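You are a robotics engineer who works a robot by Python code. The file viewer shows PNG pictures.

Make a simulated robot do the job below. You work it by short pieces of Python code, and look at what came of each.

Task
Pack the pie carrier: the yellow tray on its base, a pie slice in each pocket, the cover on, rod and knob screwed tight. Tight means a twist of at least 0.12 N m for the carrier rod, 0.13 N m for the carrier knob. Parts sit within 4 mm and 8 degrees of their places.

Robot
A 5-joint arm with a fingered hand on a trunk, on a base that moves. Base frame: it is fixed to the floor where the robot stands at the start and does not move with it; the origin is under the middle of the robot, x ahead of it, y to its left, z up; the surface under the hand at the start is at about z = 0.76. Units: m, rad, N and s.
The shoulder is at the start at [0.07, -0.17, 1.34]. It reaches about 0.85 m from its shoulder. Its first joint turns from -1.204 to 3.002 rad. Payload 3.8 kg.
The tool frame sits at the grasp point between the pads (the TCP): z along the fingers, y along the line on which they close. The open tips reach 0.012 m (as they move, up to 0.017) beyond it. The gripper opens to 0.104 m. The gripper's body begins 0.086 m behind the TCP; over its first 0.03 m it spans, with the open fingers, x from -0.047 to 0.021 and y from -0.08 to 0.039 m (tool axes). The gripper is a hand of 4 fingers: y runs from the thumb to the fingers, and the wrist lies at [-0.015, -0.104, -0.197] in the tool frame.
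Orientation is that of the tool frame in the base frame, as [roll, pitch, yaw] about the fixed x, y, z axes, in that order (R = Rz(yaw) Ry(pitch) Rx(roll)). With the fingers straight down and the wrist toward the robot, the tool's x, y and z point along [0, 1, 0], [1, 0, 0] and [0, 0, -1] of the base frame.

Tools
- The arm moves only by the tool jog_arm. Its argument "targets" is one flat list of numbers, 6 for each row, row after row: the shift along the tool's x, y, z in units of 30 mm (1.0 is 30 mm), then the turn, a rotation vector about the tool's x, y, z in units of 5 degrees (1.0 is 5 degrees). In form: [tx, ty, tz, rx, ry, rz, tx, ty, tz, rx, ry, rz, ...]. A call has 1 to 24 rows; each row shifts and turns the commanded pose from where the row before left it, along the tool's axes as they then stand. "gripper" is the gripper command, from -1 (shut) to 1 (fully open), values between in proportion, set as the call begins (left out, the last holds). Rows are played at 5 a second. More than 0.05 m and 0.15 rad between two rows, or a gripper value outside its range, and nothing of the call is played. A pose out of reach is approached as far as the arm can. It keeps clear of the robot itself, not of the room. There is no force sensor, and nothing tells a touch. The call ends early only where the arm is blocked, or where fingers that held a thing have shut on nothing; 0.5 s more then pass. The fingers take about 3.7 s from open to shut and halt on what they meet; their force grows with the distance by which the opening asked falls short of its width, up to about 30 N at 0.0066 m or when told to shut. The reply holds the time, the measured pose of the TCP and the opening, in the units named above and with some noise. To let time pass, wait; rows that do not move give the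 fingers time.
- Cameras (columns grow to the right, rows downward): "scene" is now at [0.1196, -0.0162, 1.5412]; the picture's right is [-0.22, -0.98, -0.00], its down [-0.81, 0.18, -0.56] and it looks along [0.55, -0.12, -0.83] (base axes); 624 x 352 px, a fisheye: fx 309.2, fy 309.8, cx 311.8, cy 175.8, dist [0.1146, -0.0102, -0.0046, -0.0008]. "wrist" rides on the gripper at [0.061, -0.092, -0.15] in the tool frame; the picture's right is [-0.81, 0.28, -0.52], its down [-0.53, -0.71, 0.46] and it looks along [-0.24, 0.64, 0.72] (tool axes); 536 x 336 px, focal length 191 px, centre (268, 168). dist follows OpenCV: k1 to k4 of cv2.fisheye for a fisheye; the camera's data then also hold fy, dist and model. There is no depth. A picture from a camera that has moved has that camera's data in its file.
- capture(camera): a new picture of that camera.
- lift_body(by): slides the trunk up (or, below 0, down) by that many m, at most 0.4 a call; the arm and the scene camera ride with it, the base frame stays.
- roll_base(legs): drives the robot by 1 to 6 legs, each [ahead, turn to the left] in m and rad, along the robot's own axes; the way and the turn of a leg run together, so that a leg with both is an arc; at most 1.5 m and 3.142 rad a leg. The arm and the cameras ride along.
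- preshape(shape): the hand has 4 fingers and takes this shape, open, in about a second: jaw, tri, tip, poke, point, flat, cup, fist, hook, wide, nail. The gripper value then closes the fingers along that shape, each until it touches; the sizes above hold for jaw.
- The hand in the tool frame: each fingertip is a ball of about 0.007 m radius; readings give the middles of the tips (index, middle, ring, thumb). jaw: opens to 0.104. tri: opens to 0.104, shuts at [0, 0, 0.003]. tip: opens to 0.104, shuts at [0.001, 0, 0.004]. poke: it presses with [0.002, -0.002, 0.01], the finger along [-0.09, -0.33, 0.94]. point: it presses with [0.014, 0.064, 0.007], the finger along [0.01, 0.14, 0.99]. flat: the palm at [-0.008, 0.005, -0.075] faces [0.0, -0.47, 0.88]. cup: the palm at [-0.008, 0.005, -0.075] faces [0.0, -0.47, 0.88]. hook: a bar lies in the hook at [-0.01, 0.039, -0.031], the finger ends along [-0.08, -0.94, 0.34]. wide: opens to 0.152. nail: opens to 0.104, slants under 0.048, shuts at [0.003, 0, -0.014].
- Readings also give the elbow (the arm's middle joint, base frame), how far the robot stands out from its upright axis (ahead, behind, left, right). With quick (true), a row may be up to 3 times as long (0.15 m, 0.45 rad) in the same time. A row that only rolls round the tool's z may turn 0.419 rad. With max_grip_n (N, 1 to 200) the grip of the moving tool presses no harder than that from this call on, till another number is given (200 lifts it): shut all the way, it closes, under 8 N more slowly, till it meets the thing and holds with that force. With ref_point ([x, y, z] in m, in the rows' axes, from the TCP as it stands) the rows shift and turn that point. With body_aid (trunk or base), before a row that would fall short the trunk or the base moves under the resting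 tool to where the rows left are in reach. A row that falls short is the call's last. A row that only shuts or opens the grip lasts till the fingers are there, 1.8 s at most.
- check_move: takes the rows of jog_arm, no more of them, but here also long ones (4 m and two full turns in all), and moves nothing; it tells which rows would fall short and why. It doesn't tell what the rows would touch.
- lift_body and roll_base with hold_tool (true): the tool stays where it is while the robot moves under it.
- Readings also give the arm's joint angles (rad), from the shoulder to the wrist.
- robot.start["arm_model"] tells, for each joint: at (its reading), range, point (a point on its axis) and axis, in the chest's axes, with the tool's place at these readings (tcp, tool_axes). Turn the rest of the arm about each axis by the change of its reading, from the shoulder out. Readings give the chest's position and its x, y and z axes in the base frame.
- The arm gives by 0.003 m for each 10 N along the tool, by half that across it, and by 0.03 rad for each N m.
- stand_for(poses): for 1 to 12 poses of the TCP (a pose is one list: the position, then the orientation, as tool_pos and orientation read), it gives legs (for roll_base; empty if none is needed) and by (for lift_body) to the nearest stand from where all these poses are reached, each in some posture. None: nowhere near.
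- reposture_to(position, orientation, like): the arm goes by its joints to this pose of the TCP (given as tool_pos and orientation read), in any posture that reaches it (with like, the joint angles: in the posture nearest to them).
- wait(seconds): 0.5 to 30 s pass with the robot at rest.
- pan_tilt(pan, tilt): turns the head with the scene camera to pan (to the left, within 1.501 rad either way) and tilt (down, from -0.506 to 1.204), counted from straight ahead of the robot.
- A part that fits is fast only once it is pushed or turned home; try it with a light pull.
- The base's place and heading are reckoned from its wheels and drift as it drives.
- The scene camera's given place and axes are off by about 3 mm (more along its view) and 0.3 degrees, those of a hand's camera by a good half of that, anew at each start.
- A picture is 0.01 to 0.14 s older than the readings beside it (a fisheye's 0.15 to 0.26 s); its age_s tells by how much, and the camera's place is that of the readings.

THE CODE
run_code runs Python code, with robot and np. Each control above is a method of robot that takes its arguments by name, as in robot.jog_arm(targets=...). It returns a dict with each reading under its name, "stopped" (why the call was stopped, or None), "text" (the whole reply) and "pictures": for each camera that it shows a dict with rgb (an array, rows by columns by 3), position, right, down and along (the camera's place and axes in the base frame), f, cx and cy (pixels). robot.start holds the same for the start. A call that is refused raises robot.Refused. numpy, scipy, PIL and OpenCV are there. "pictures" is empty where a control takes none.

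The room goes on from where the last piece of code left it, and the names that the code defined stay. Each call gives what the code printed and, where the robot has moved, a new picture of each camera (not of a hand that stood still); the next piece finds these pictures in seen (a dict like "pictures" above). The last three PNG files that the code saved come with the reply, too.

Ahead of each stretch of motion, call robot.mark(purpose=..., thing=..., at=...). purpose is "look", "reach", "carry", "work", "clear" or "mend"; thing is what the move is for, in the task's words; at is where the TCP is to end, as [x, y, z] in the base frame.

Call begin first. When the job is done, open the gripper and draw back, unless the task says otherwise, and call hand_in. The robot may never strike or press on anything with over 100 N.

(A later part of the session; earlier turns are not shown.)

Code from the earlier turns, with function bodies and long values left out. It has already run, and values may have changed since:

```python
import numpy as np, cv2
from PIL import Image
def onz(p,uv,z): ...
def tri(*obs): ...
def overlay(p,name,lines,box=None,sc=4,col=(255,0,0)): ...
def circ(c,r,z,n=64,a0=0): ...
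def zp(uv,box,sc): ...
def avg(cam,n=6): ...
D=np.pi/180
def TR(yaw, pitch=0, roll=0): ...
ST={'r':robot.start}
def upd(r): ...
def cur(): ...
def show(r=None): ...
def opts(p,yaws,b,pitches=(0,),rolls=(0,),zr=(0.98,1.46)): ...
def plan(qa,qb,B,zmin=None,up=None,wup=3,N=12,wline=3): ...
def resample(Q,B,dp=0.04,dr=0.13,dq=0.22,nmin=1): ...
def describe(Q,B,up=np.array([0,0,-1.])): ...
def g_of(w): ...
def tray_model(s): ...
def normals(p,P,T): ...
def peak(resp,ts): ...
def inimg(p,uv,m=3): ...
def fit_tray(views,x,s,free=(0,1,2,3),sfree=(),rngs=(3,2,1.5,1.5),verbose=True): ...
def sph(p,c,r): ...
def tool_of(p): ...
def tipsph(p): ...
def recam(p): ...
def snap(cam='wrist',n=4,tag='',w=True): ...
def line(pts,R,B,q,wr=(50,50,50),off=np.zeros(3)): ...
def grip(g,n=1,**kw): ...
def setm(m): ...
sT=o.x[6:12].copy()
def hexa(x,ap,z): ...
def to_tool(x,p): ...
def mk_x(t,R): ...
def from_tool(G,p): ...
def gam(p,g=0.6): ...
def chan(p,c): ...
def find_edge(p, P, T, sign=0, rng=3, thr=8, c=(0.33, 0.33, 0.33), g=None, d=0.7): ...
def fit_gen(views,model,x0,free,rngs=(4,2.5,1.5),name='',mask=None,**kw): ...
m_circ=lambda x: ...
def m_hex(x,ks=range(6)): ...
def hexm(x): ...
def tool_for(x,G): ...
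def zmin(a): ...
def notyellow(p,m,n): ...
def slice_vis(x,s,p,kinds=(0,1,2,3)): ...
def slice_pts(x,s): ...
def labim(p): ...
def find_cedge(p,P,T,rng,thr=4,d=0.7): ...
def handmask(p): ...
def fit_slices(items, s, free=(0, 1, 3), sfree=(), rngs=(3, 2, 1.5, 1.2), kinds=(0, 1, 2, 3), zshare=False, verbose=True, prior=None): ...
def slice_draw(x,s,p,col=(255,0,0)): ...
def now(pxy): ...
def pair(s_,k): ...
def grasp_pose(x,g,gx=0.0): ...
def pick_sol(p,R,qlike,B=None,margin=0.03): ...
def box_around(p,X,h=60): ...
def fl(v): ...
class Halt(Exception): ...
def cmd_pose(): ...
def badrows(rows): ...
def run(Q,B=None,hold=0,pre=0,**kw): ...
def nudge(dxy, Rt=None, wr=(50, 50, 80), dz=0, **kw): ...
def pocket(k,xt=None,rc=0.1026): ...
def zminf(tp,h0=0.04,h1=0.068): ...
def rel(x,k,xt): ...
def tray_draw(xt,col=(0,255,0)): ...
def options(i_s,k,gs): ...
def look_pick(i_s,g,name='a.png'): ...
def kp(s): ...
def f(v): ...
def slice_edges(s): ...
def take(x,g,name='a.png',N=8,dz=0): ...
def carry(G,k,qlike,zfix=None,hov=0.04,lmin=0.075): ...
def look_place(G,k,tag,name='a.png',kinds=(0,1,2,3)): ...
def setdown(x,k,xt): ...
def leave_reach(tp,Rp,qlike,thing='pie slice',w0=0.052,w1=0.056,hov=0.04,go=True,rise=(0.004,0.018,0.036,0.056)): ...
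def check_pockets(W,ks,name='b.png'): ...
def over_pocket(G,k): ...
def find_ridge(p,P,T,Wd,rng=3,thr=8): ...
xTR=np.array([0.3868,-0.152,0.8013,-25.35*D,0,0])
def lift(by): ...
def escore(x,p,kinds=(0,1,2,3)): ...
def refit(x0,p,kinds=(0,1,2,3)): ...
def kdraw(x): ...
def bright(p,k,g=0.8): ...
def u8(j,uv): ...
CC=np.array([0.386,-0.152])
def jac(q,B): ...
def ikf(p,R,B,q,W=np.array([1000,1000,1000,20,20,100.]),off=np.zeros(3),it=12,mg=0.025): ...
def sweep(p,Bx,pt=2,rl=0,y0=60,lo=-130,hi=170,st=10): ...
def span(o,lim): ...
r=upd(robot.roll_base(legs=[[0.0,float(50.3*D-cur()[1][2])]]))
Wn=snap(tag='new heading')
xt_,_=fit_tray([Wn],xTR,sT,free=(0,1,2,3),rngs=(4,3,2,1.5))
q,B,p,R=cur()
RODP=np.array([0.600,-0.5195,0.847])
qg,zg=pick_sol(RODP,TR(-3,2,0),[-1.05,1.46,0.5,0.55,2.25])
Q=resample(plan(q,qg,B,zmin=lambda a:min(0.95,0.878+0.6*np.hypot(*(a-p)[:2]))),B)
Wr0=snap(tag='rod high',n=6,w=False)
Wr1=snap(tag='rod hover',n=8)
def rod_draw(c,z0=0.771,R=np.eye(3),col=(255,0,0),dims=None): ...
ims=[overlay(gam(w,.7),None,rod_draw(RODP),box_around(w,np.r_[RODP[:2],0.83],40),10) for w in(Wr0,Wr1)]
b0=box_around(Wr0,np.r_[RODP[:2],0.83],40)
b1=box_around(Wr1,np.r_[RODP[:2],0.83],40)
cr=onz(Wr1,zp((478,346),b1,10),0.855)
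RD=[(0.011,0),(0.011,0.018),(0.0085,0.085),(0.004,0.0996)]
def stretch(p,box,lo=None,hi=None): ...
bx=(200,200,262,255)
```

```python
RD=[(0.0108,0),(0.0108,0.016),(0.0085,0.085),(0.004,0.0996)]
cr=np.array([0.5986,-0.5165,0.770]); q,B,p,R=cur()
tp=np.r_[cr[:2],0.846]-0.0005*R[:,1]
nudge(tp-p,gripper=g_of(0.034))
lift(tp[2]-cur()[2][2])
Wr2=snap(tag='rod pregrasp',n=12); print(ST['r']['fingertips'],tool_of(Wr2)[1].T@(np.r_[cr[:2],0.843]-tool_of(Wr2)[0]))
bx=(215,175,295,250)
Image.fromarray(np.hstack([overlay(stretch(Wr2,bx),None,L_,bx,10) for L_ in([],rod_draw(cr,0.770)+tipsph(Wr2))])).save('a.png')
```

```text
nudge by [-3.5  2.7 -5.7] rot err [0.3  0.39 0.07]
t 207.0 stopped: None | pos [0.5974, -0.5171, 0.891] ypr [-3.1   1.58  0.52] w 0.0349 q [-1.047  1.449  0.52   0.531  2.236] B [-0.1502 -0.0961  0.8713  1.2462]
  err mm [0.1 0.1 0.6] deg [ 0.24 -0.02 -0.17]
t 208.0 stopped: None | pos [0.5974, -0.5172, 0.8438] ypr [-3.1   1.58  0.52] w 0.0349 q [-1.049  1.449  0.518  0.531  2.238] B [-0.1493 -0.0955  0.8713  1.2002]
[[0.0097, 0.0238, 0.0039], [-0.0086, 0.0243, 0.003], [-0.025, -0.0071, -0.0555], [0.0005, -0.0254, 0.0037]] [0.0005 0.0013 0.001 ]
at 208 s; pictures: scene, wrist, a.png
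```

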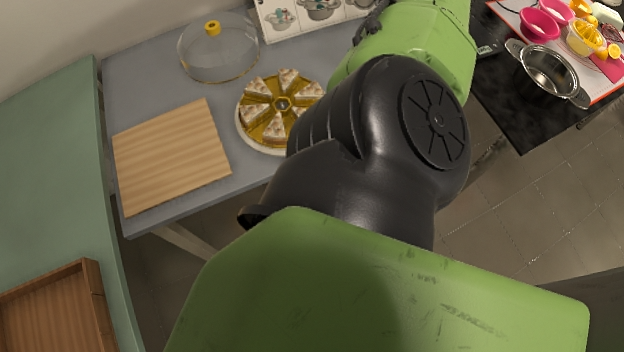

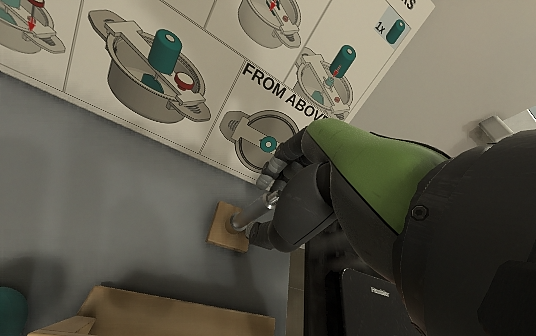

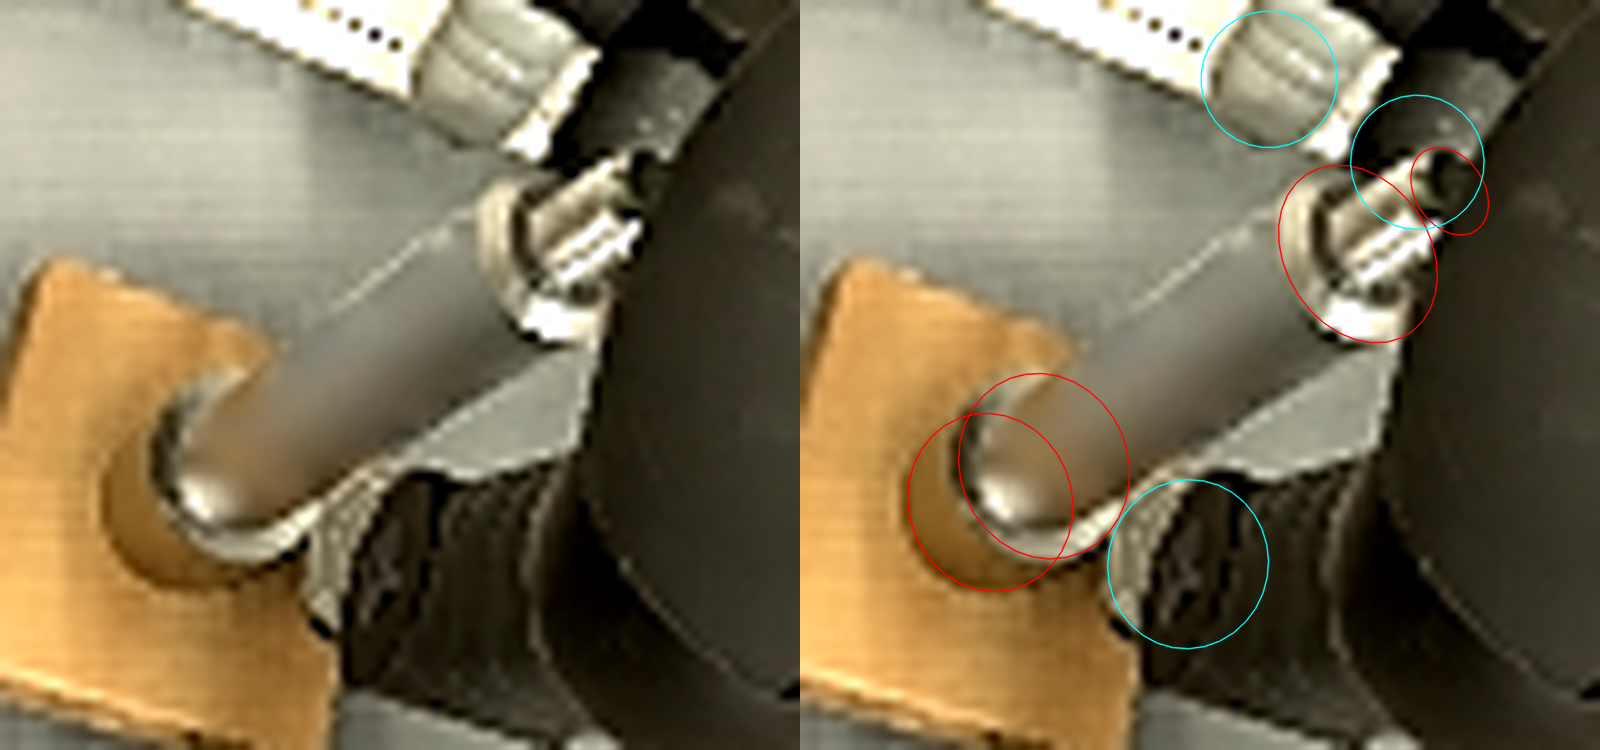

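```python
show()
import inspect
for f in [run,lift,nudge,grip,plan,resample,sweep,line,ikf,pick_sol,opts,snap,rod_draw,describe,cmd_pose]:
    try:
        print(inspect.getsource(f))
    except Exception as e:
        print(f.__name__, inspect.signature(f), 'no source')
```

```text
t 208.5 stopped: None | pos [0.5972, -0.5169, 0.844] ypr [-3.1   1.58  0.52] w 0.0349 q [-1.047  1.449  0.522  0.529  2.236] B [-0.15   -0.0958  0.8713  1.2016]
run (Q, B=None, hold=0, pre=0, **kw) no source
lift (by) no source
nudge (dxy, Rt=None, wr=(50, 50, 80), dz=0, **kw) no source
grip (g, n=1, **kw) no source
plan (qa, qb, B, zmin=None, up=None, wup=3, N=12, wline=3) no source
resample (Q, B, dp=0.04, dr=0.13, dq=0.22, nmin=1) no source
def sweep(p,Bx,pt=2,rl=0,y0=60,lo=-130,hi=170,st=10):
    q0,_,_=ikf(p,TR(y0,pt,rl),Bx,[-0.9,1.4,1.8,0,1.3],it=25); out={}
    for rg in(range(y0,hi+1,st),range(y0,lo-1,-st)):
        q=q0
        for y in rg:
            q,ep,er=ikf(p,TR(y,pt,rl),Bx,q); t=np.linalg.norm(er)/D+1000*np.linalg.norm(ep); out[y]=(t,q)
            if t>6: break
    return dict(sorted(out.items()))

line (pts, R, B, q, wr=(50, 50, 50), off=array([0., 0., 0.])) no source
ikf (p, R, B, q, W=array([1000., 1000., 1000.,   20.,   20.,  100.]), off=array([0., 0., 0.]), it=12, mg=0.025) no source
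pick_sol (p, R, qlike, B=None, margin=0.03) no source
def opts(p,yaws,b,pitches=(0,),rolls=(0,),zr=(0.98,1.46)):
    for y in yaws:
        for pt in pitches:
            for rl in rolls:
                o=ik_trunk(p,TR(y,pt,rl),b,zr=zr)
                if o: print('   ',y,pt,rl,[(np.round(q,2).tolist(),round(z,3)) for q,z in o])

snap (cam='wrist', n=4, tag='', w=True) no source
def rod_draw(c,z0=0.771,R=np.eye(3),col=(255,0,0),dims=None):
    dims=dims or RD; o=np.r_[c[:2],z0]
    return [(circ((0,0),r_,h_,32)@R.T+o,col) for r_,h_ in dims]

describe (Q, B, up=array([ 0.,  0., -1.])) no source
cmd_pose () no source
at 208 s; pictures: none, as the robot has not moved
```

```python
Wr_pre=snap(tag='rod before close')
robot.mark(purpose='reach',thing='carrier rod',at=fl(cur()[2]))
grip(-1,1,max_grip_n=15)
show()
Wr3=snap(tag='rod closed')
print(ST['r']['text'][:1500])
overlay(Wr3,'rod_closed',rod_draw(cr,0.770),(205,140,325,255),7)
```

```text
t 211.6 stopped: None | pos [0.5971, -0.5168, 0.8439] ypr [-3.1   1.58  0.52] w 0.0066 q [-1.047  1.449  0.522  0.529  2.236] B [-0.1501 -0.0958  0.8713  1.2016]
  tips [[0.0089, 0.0087, 0.0039], [-0.0086, 0.0086, 0.0043], [-0.0246, -0.0064, -0.0634], [0.0, -0.0139, 0.0028]]
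t 211.6 stopped: None | pos [0.5971, -0.5168, 0.8439] ypr [-3.1   1.58  0.52] w 0.0066 q [-1.047  1.449  0.522  0.529  2.236] B [-0.1501 -0.0958  0.8713  1.2016]
time_s: 212.1
tool_pos: [0.5971, -0.5168, 0.8439]
orientation: [3.114, -0.009, 1.517]
width: 0.0066
shape: tri
fingertips: [[0.0089, 0.0087, 0.0039], [-0.0086, 0.0086, 0.0043], [-0.0245, -0.005, -0.0651], [0.0, -0.0139, 0.0028]]
joint angles: [-1.047, 1.449, 0.0, 0.522, 0.0, 0.529, 2.236]
elbow: [0.2705, -0.3804, 1.1569]
trunk travel left (down, up): [-0.654, 0.286]
robot x, y, heading: [-0.1486, -0.0935, 0.87]
stands out: [0.272, 0.272, 0.309, 0.896]
chest position: [-0.1501, -0.0958, 1.2016]
chest axes: [[0.6438, 0.7652, 0.0], [-0.7652, 0.6438, 0.0003], [0.0003, -0.0002, 1.0]]
head pan, tilt: [-1.201, 1.15]
Traceback (most recent call last):
  File "code91", line 7, in <module>
    overlay(Wr3,'rod_closed',rod_draw(cr,0.770),(205,140,325,255),7)
    ~~~~~~~^^^^^^^^^^^^^^^^^^^^^^^^^^^^^^^^^^^^^^^^^^^^^^^^^^^^^^^^^
ValueError: unknown file extension:
at 212 s; pictures: scene, wrist
```

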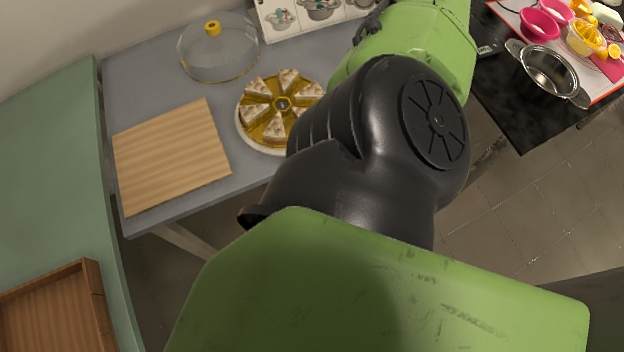

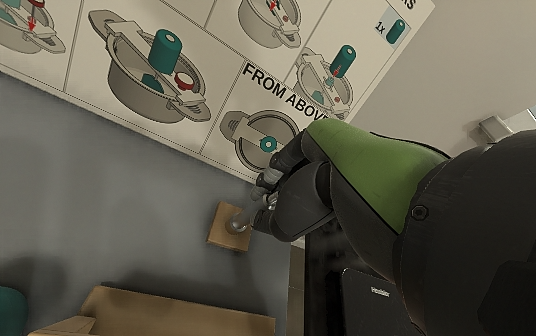

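```python
overlay(Wr_pre,'rod_pre.png',[],(195,150,305,260),8)
overlay(Wr3,'rod_closed.png',[],(195,150,305,260),8)
overlay(Wr3,'rod_closed2.png',rod_draw(cr,0.770),(195,150,305,260),8)
```

```text
at 212 s; pictures: rod_pre.png, rod_closed.png, rod_closed2.png
```

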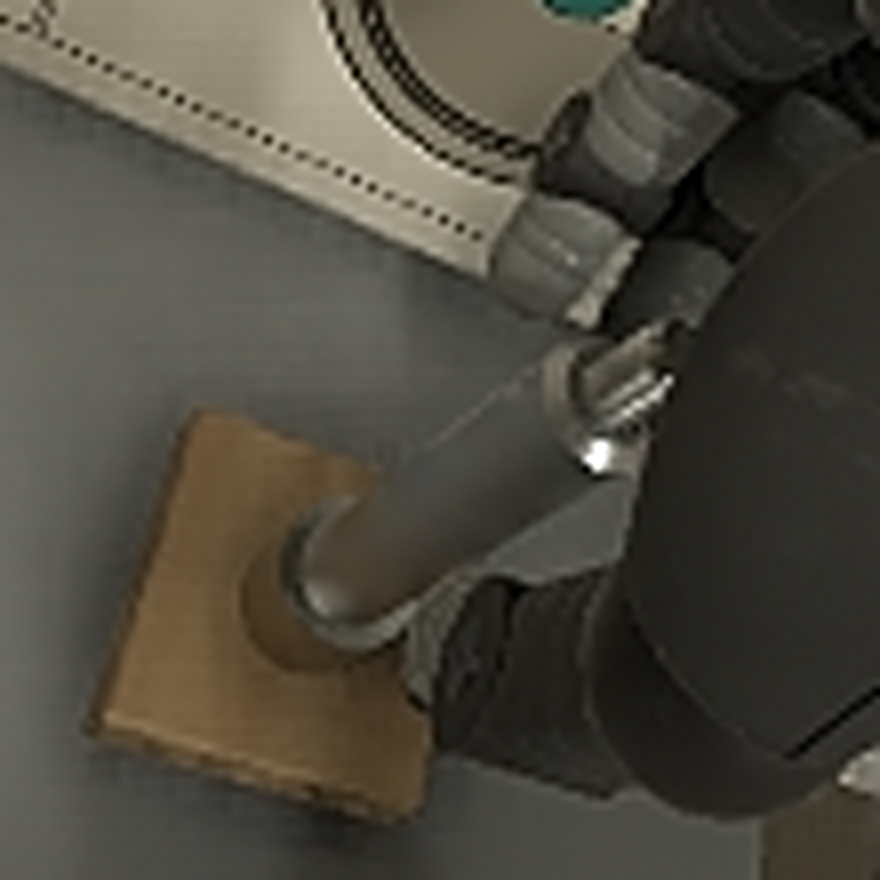

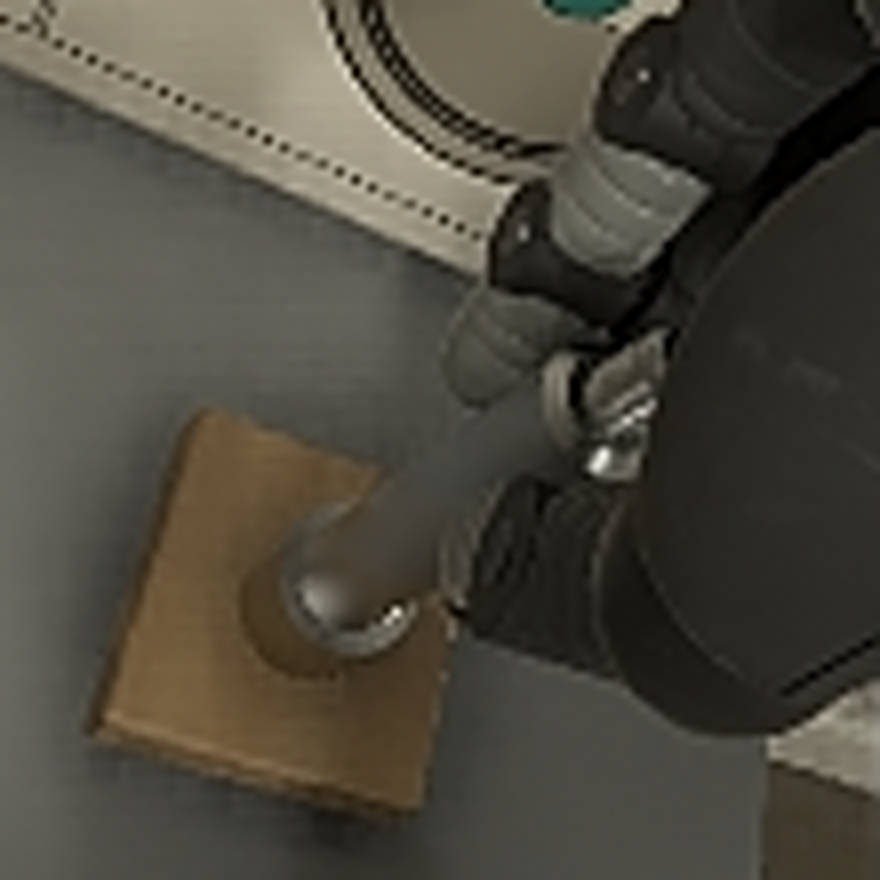

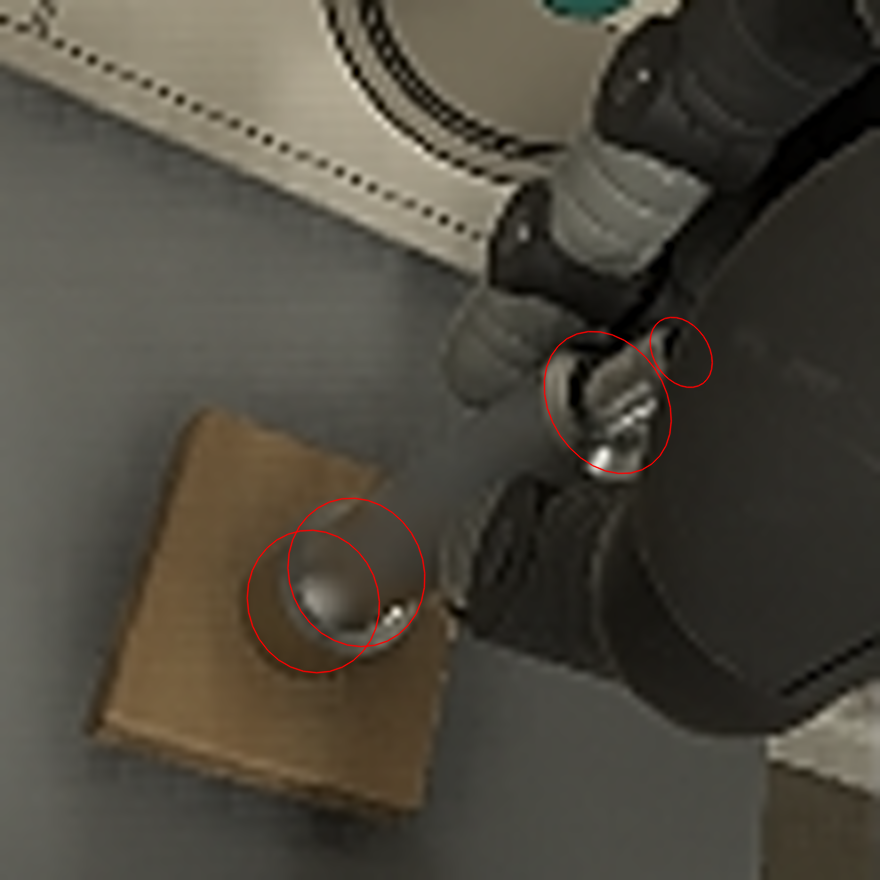

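```python
robot.mark(purpose='carry',thing='carrier rod',at=[0.386,-0.152,0.868])
lift(0.035)
show()
Wr4=snap(tag='rod lifted')
overlay(Wr4,'rod_l.png',rod_draw(cr,0.805),(185,150,305,270),7)
```

```text
t 213.2 stopped: None | pos [0.5976, -0.5167, 0.8785] ypr [-3.1   1.52  0.52] w 0.0061 q [-1.047  1.449  0.524  0.527  2.236] B [-0.1491 -0.0958  0.8713  1.2367]
t 213.2 stopped: None | pos [0.5976, -0.5167, 0.8785] ypr [-3.1   1.52  0.52] w 0.0061 q [-1.047  1.449  0.524  0.527  2.236] B [-0.1491 -0.0958  0.8713  1.2367]
at 214 s; pictures: scene, wrist, rod_l.png
```

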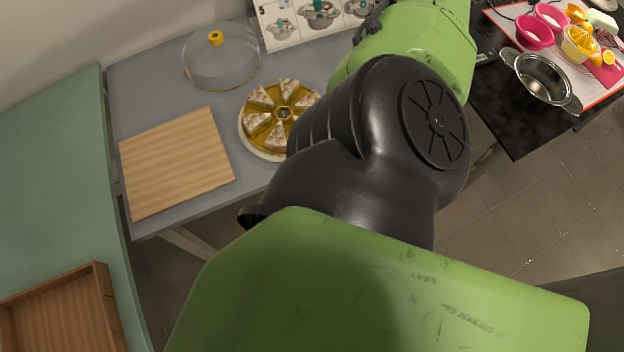

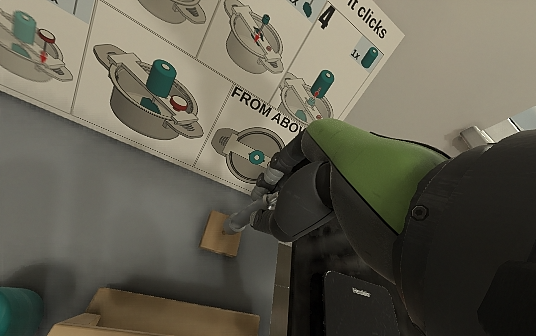

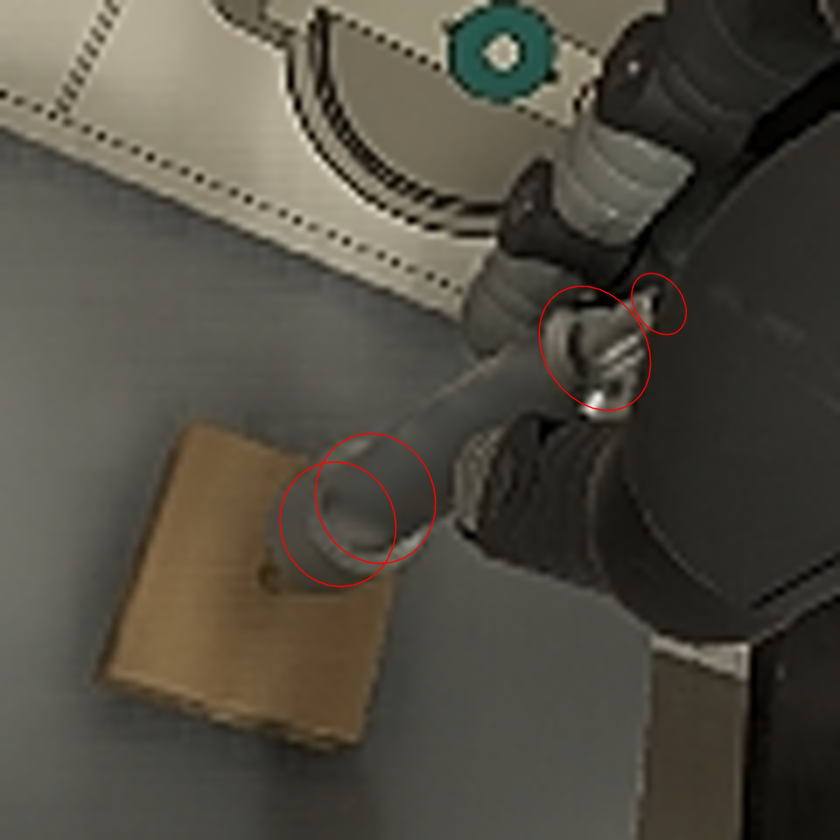

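```python
Wr4=snap(n=10,tag='rod lifted')
def rod_tool(pic,top,foot,dims=None,col=(255,0,0),sil=True):
    # top: xy in tool frame at z=0 ; foot: xyz in tool frame
    p,R=tool_of(pic); dims=dims or RD
    f=p+R@np.array(foot); t=p+R@np.r_[top,0]
    a=(t-f)/np.linalg.norm(t-f); u=np.cross(a,[1,0,0]);u/=np.linalg.norm(u);v=np.cross(a,u)
    M=np.c_[u,v,a]
    return [(circ((0,0),r_,h_,32)@M.T+f,col) for r_,h_ in dims]
p,R=tool_of(Wr_pre)
print('pre foot in tool',R.T@(np.array(cr)-p), 'top',R.T@(np.r_[cr[:2],p[2]]-p))
box=(210,180,290,245)
S=stretch(Wr4,box)
overlay(S,'a.png',[],box,12)
overlay(S,'b.png',rod_tool(Wr4,[0.0005,-0.0003],[0.0015,-0.0035,0.074]),box,12)
```

```text
pre foot in tool [-0.0002 -0.0006  0.0739] top [0.0005 0.0015 0.    ]
at 214 s; pictures: scene, wrist, a.png, b.png
```

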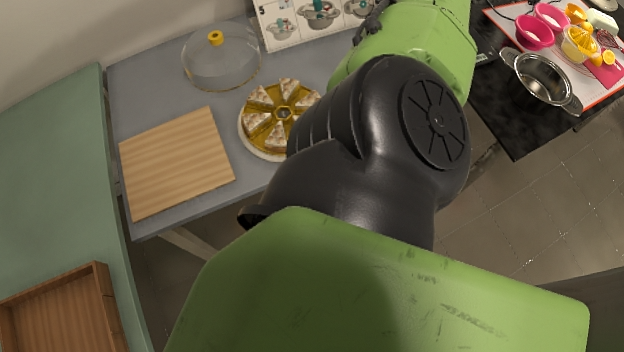

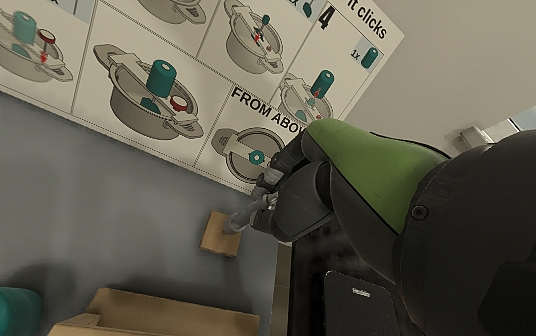

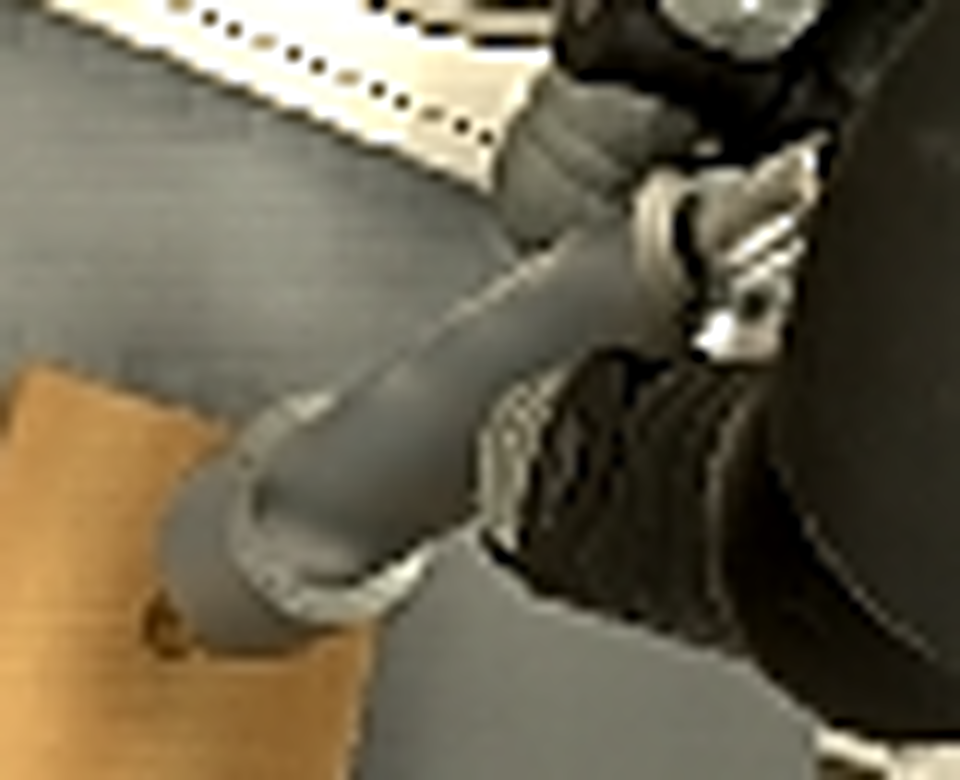

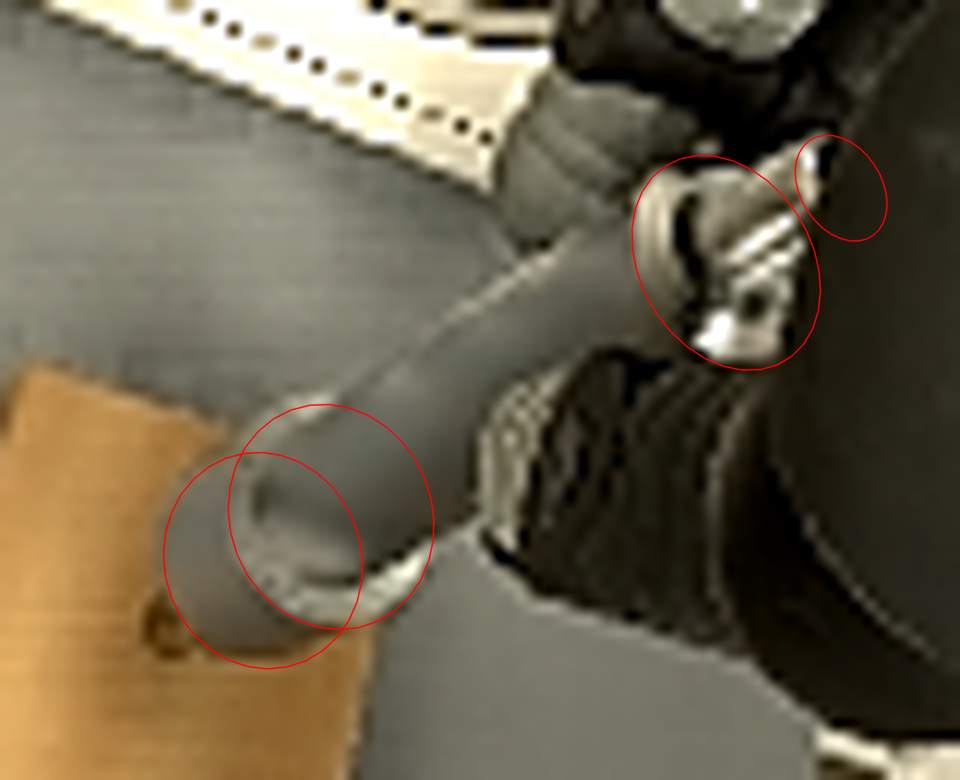

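```python
GT=np.array([0.0005,-0.0003]); GF=np.array([0.0022,-0.003,0.074])
overlay(S,'b.png',rod_tool(Wr4,GT,GF),box,12)
q,B,p,R=cur(); print(B,CC)
for cz in (1.350,1.355,1.36,1.365,1.37,1.375,1.38):
    Bx=np.r_[B[:3],cz]
    o=sweep(np.array([0.384,-0.152,0.866]),Bx,2,-1.2,60,-110,110,10)
    print(cz,' '.join('%d:%.1f'%(k,v[0]) for k,v in o.items()))
```

```text
[-0.1493 -0.0957  0.8713  1.2367] [ 0.386 -0.152]
1.35 -80:11.7 -70:3.9 -60:0.3 -50:0.7 -40:0.7 -30:0.3 -20:0.2 -10:0.7 0:0.9 10:0.6 20:0.5 30:2.2 40:4.0 50:5.5 60:5.4 70:1.9 80:3.4 90:9.6
1.355 -80:10.4 -70:2.4 -60:0.6 -50:1.1 -40:1.1 -30:0.7 -20:0.2 -10:0.3 0:0.6 10:0.4 20:0.3 30:1.5 40:2.7 50:3.4 60:2.5 70:1.0 80:6.3
1.36 -80:9.0 -70:0.9 -60:0.9 -50:1.4 -40:1.4 -30:1.1 -20:0.6 -10:0.0 0:0.3 10:0.3 20:0.1 30:0.9 40:1.7 50:1.7 60:0.2 70:3.5 80:8.9
1.365 -80:7.5 -70:0.2 -60:1.3 -50:1.8 -40:1.8 -30:1.5 -20:1.0 -10:0.4 0:0.0 10:0.2 20:0.0 30:0.4 40:0.7 50:0.3 60:1.7 70:5.6 80:11.2
1.37 -90:13.7 -80:6.0 -70:0.5 -60:1.6 -50:2.1 -40:2.2 -30:1.9 -20:1.4 -10:0.8 0:0.2 10:0.1 20:0.1 30:0.0 40:0.1 50:1.0 60:3.4 70:7.5
1.375 -90:12.2 -80:4.4 -70:0.8 -60:1.9 -50:2.5 -40:2.6 -30:2.3 -20:1.8 -10:1.1 0:0.5 10:0.1 20:0.2 30:0.4 40:0.8 50:2.1 60:4.8 70:9.3
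1.38 60:6.2
at 214 s; pictures: b.png
```

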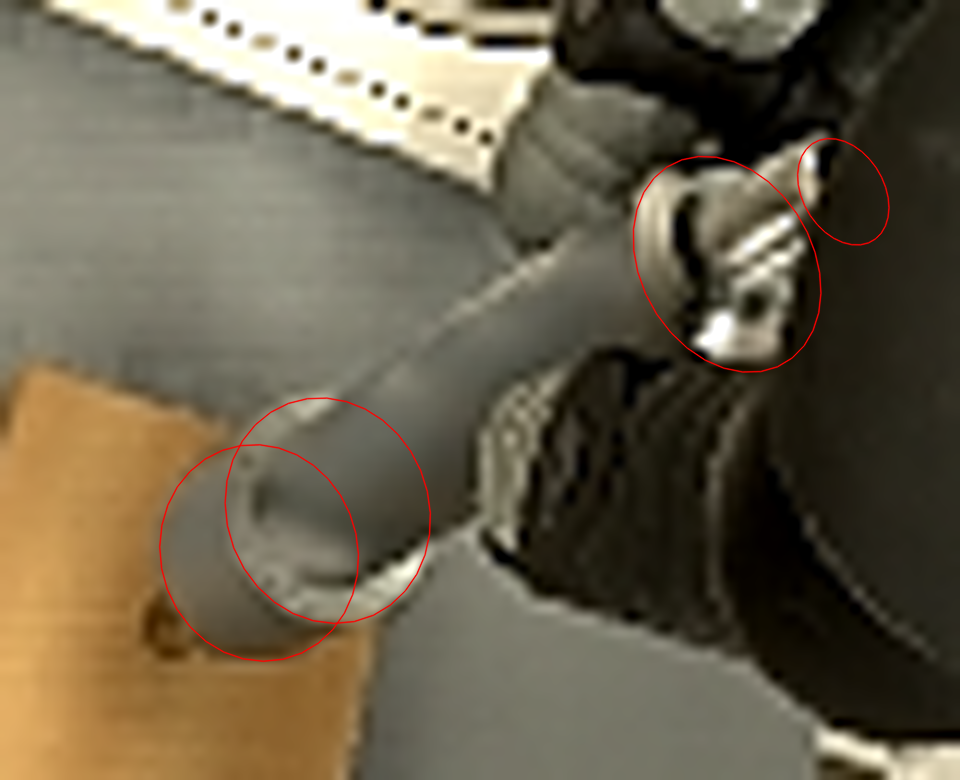

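```python
q,B,p,R=cur()
B2=np.r_[B[:3],1.411]
Rt=TR(54,2,-1.2)
qg,ep,er=ikf(np.array([0.384,-0.152,0.913]),Rt,B2,[-0.9,1.4,1.8,0,1.3],it=25)
print(qg,ep,er/D)
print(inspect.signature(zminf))
Q=plan(q,qg,B2,zmin=zminf(np.array([0.384,-0.152,0.913]),0.913,1.0),up=np.array([0,0,-1.]),wup=2)
Qr=resample(Q,B2)
describe(Qr,B2)
```

```text
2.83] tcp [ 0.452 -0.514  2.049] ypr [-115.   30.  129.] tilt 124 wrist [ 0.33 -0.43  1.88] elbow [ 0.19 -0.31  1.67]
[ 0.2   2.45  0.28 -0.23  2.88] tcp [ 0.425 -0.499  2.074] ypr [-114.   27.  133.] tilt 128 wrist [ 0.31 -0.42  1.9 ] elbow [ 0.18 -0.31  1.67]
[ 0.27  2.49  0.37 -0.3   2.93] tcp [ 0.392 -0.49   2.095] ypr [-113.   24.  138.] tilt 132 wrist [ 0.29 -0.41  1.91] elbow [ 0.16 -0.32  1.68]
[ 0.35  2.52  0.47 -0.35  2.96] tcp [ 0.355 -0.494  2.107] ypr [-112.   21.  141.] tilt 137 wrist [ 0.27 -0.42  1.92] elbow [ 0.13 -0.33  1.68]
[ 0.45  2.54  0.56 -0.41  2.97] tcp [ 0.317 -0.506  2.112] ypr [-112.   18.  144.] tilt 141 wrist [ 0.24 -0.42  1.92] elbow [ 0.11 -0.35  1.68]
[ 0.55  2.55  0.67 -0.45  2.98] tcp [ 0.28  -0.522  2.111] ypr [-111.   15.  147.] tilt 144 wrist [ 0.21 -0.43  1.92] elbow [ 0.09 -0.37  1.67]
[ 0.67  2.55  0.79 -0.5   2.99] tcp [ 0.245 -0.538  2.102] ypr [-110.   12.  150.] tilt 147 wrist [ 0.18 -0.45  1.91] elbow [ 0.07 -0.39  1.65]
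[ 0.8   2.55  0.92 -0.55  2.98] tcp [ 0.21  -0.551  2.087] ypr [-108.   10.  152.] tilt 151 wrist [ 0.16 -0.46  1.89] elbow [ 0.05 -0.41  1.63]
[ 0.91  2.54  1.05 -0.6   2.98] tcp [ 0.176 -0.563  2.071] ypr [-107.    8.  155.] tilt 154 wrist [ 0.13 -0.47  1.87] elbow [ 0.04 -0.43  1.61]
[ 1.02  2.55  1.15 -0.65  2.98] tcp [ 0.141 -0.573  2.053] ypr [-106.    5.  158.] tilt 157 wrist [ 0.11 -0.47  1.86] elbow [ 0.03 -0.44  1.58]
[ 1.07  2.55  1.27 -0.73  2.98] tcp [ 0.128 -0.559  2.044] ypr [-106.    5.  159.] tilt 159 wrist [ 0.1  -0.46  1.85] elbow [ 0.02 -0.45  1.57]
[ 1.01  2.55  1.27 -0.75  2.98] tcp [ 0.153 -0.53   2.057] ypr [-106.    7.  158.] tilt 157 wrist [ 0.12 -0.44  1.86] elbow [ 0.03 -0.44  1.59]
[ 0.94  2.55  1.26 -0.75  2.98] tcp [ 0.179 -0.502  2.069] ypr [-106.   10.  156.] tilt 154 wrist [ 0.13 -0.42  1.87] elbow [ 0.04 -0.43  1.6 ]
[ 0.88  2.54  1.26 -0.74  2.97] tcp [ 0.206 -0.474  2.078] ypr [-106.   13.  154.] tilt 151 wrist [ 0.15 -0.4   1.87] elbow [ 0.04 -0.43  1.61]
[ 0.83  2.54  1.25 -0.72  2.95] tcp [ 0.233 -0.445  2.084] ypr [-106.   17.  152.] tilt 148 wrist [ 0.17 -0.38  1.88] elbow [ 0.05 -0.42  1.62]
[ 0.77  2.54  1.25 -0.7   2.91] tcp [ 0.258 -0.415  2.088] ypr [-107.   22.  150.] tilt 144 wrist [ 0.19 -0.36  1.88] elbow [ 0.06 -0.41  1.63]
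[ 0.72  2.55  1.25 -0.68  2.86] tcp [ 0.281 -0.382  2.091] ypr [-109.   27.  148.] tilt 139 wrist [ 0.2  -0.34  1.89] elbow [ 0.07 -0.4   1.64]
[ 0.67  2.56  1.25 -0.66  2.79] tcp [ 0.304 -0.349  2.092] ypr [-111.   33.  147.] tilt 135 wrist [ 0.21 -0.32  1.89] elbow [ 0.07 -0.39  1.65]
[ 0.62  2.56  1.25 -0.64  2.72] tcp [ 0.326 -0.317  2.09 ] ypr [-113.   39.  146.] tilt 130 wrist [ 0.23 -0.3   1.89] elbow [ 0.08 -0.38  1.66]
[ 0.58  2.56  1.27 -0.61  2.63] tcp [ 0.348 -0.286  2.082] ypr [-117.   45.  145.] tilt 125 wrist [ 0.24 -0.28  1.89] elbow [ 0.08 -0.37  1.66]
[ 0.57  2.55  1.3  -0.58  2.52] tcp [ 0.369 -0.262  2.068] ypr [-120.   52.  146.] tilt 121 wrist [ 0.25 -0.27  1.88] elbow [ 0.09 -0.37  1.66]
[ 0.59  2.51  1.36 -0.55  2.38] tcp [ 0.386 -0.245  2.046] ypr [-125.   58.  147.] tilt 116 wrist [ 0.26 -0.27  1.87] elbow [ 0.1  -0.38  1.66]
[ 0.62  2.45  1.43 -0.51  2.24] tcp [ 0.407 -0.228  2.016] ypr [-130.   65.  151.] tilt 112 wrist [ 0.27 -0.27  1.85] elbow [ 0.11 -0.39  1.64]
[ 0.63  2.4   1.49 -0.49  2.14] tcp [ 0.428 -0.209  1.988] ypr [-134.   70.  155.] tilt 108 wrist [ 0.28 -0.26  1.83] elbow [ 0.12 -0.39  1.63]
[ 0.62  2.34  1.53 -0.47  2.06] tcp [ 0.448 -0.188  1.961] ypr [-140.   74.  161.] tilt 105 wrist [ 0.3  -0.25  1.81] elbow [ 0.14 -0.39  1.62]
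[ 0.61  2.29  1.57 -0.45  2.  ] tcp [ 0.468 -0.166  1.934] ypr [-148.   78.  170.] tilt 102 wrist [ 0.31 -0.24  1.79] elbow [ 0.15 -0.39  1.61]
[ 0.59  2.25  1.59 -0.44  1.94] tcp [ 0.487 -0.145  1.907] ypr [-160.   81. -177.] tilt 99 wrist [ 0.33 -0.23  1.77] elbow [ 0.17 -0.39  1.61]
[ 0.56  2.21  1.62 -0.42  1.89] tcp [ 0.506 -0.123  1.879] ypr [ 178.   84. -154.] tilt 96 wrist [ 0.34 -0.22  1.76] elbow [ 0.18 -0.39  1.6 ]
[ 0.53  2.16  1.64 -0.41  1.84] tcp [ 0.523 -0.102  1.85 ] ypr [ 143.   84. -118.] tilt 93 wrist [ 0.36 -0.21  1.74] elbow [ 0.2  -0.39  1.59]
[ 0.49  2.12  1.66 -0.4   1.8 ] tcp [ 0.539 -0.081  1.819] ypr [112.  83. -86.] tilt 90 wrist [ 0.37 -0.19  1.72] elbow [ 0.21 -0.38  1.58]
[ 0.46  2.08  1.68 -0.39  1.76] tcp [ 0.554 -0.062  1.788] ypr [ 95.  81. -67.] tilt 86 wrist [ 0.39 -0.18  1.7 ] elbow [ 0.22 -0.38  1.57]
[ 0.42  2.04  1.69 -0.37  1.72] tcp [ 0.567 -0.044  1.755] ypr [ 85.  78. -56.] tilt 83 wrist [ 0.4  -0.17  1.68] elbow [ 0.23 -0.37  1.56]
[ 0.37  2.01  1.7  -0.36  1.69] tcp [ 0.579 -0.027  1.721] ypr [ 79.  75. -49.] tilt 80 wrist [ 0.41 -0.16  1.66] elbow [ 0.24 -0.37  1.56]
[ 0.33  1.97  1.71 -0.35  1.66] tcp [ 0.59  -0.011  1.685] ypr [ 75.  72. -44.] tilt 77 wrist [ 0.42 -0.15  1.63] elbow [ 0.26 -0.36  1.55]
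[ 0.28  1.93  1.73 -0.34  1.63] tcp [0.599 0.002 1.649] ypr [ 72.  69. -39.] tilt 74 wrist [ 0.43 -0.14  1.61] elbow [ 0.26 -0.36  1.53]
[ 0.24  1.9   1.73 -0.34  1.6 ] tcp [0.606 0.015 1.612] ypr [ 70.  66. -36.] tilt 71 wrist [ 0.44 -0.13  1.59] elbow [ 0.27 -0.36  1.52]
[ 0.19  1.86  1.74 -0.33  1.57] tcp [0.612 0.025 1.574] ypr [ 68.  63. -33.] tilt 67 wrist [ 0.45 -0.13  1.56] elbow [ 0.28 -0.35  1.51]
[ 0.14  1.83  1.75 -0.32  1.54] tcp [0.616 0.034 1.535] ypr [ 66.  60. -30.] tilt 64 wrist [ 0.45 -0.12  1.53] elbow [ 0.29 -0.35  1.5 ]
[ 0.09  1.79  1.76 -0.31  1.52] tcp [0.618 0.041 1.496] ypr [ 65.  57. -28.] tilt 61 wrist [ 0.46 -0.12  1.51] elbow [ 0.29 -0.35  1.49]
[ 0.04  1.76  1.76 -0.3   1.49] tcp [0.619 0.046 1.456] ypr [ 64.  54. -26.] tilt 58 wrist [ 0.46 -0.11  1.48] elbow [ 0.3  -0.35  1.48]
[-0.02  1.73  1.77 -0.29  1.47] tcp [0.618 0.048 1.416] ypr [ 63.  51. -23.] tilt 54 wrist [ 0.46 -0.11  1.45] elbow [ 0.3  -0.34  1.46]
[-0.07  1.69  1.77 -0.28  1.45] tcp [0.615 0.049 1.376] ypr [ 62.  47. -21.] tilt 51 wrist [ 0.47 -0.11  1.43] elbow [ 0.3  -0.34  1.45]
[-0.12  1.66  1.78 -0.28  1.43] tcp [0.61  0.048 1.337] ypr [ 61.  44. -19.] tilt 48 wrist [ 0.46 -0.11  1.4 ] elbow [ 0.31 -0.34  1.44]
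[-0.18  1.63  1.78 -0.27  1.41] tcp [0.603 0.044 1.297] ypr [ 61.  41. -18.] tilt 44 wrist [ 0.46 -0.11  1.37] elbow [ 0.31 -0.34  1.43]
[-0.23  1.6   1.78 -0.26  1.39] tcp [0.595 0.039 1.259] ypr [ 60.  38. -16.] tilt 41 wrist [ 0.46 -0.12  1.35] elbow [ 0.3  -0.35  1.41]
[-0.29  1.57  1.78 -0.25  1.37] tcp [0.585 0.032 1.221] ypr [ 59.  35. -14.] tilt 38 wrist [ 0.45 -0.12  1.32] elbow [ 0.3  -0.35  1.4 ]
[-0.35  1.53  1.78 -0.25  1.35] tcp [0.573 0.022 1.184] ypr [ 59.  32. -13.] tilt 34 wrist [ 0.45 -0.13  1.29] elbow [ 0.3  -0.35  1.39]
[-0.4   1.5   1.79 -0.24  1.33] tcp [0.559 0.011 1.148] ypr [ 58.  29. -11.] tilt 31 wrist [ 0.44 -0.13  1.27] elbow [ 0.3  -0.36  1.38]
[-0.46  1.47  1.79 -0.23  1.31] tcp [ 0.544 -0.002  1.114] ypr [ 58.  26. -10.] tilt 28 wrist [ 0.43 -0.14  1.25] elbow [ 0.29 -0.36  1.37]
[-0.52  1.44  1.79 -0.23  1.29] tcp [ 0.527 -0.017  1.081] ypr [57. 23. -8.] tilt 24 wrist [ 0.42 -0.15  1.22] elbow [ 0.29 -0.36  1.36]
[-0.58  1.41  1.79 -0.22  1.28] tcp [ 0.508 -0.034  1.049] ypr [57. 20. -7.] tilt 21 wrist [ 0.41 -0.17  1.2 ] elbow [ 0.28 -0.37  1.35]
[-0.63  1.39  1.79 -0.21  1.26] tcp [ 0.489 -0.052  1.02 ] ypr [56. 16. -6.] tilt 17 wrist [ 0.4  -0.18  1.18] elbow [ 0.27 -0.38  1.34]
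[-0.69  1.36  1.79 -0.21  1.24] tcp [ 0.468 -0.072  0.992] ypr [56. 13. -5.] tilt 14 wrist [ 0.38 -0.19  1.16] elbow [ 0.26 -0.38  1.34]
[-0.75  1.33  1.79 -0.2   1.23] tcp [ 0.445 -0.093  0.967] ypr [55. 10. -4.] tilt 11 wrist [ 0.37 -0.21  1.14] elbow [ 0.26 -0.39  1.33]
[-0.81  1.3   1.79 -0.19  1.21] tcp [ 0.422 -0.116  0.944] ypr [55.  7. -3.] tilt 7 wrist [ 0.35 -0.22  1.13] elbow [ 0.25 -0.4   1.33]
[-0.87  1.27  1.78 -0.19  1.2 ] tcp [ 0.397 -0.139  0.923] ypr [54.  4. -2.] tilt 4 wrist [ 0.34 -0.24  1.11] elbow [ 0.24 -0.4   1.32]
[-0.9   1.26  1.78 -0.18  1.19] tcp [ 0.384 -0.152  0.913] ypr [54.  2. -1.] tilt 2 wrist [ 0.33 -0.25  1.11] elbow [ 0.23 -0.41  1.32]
at 214 s; pictures: none, as the robot has not moved
```

```python
tp=np.array([0.384,-0.152,0.913])
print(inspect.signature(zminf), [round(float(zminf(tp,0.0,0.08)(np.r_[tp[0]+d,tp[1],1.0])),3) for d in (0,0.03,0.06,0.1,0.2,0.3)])
Q=plan(q,qg,B2,zmin=zminf(tp,0.0,0.08),up=np.array([0,0,-1.]),wup=2)
Qr=resample(Q,B2)
print(len(Qr))
if len(Qr)<30: describe(Qr,B2)
```

```text
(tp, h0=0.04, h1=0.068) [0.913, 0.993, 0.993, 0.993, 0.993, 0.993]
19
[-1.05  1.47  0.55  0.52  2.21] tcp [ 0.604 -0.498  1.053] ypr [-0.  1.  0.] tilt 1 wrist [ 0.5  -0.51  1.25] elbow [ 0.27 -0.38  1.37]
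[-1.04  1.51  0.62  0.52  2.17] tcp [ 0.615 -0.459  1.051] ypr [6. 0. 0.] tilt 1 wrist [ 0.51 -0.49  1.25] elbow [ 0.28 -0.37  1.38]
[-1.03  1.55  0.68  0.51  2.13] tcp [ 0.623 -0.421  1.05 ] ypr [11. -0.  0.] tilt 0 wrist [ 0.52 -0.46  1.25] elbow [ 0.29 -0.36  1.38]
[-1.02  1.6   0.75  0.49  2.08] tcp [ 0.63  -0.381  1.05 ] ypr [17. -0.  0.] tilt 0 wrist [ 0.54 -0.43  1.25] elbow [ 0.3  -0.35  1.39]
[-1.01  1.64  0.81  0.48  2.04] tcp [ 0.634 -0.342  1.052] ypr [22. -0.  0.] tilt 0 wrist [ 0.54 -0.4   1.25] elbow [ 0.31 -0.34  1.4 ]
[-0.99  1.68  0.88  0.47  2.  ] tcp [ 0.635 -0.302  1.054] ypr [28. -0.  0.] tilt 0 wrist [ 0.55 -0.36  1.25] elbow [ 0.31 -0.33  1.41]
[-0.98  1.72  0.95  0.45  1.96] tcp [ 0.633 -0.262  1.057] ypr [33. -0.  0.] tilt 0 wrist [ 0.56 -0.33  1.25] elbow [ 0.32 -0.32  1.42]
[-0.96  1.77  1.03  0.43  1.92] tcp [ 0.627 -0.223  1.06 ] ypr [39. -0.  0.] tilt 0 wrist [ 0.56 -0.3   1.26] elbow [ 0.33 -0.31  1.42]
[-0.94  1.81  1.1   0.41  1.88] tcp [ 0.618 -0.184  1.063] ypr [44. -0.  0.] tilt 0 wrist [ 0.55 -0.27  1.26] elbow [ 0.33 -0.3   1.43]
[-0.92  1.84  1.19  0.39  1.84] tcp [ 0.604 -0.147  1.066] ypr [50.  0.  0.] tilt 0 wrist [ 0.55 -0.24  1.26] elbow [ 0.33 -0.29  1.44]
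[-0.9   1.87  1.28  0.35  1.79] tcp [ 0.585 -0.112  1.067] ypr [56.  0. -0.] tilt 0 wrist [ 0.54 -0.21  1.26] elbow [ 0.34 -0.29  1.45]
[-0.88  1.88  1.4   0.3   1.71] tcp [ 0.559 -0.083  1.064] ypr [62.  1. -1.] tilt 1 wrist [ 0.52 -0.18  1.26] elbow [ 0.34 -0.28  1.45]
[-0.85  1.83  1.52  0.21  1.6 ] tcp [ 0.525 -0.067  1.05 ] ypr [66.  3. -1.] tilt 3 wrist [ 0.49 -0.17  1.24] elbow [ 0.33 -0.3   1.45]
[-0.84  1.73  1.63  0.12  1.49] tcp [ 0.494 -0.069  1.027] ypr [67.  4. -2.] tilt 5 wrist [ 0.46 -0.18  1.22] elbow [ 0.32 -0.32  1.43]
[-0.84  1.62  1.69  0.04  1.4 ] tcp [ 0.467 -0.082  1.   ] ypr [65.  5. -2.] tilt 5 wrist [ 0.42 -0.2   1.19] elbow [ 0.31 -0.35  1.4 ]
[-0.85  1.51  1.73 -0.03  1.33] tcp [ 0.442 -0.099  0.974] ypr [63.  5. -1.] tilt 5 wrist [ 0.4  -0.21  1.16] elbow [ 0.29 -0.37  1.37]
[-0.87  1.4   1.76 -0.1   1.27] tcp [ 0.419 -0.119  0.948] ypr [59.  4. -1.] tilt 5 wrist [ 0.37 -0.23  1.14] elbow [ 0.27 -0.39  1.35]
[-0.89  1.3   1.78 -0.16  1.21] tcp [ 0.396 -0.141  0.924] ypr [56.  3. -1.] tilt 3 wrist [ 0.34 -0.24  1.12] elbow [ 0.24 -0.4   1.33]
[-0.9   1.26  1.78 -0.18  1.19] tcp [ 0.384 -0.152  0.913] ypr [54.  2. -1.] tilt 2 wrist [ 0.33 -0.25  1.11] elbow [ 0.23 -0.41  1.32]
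at 214 s; pictures: none, as the robot has not moved
```

```python
print(tri((Wr3,(435,7)),(Wr4,(404,35))))
Q=plan(q,qg,B2,zmin=zminf(tp,0.0,0.05),up=np.array([0,0,-1.]),wup=0.8)
Qr=resample(Q,B2)
if len(Qr)<30: describe(Qr,B2)
```

```text
(array([ 0.8419, -0.587 ,  1.0244]), [array([-0.14, -0.17]), array([0.13, 0.15])])
[-1.04  1.46  0.56  0.52  2.21] tcp [ 0.601 -0.499  1.05 ] ypr [-0.  1.  0.] tilt 1 wrist [ 0.49 -0.51  1.25] elbow [ 0.27 -0.38  1.37]
[-1.03  1.49  0.64  0.5   2.15] tcp [ 0.607 -0.463  1.041] ypr [5. 0. 1.] tilt 1 wrist [ 0.5  -0.49  1.24] elbow [ 0.28 -0.38  1.37]
[-1.02  1.52  0.71  0.48  2.1 ] tcp [ 0.611 -0.426  1.034] ypr [11. -0.  1.] tilt 1 wrist [ 0.51 -0.46  1.23] elbow [ 0.29 -0.37  1.38]
[-1.01  1.55  0.79  0.45  2.04] tcp [ 0.613 -0.389  1.028] ypr [16. -1.  1.] tilt 1 wrist [ 0.52 -0.43  1.23] elbow [ 0.29 -0.36  1.38]
[-0.99  1.57  0.87  0.42  1.99] tcp [ 0.612 -0.352  1.023] ypr [22. -1.  1.] tilt 1 wrist [ 0.52 -0.41  1.22] elbow [ 0.3  -0.36  1.39]
[-0.97  1.6   0.95  0.39  1.93] tcp [ 0.609 -0.315  1.02 ] ypr [27. -0.  1.] tilt 1 wrist [ 0.53 -0.38  1.22] elbow [ 0.3  -0.35  1.39]
[-0.96  1.62  1.04  0.36  1.87] tcp [ 0.604 -0.278  1.018] ypr [33. -0.  0.] tilt 0 wrist [ 0.52 -0.35  1.22] elbow [ 0.31 -0.35  1.4 ]
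[-0.94  1.65  1.13  0.32  1.81] tcp [ 0.595 -0.241  1.017] ypr [38.  0.  0.] tilt 0 wrist [ 0.52 -0.32  1.21] elbow [ 0.31 -0.34  1.4 ]
[-0.91  1.66  1.22  0.28  1.75] tcp [ 0.583 -0.206  1.016] ypr [43.  1. -0.] tilt 1 wrist [ 0.51 -0.29  1.21] elbow [ 0.31 -0.34  1.41]
[-0.89  1.67  1.32  0.23  1.68] tcp [ 0.567 -0.172  1.015] ypr [49.  2. -1.] tilt 2 wrist [ 0.5  -0.26  1.21] elbow [ 0.31 -0.33  1.41]
[-0.87  1.66  1.43  0.17  1.6 ] tcp [ 0.545 -0.142  1.011] ypr [54.  3. -2.] tilt 4 wrist [ 0.48 -0.24  1.2 ] elbow [ 0.31 -0.34  1.41]
[-0.85  1.63  1.54  0.09  1.5 ] tcp [ 0.516 -0.12   1.003] ypr [58.  4. -2.] tilt 5 wrist [ 0.46 -0.22  1.19] elbow [ 0.31 -0.34  1.4 ]
[-0.84  1.56  1.63  0.01  1.4 ] tcp [ 0.484 -0.112  0.986] ypr [60.  5. -3.] tilt 6 wrist [ 0.43 -0.22  1.17] elbow [ 0.3  -0.36  1.39]
[-0.85  1.48  1.7  -0.05  1.33] tcp [ 0.453 -0.116  0.966] ypr [59.  5. -2.] tilt 5 wrist [ 0.4  -0.22  1.15] elbow [ 0.28 -0.37  1.37]
[-0.87  1.39  1.74 -0.11  1.26] tcp [ 0.424 -0.128  0.944] ypr [58.  4. -2.] tilt 5 wrist [ 0.37 -0.23  1.13] elbow [ 0.26 -0.39  1.35]
[-0.89  1.3   1.77 -0.16  1.21] tcp [ 0.397 -0.143  0.923] ypr [55.  3. -1.] tilt 3 wrist [ 0.34 -0.24  1.12] elbow [ 0.24 -0.4   1.33]
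[-0.9   1.26  1.78 -0.18  1.19] tcp [ 0.384 -0.152  0.913] ypr [54.  2. -1.] tilt 2 wrist [ 0.33 -0.25  1.11] elbow [ 0.23 -0.41  1.32]
at 214 s; pictures: none, as the robot has not moved
```

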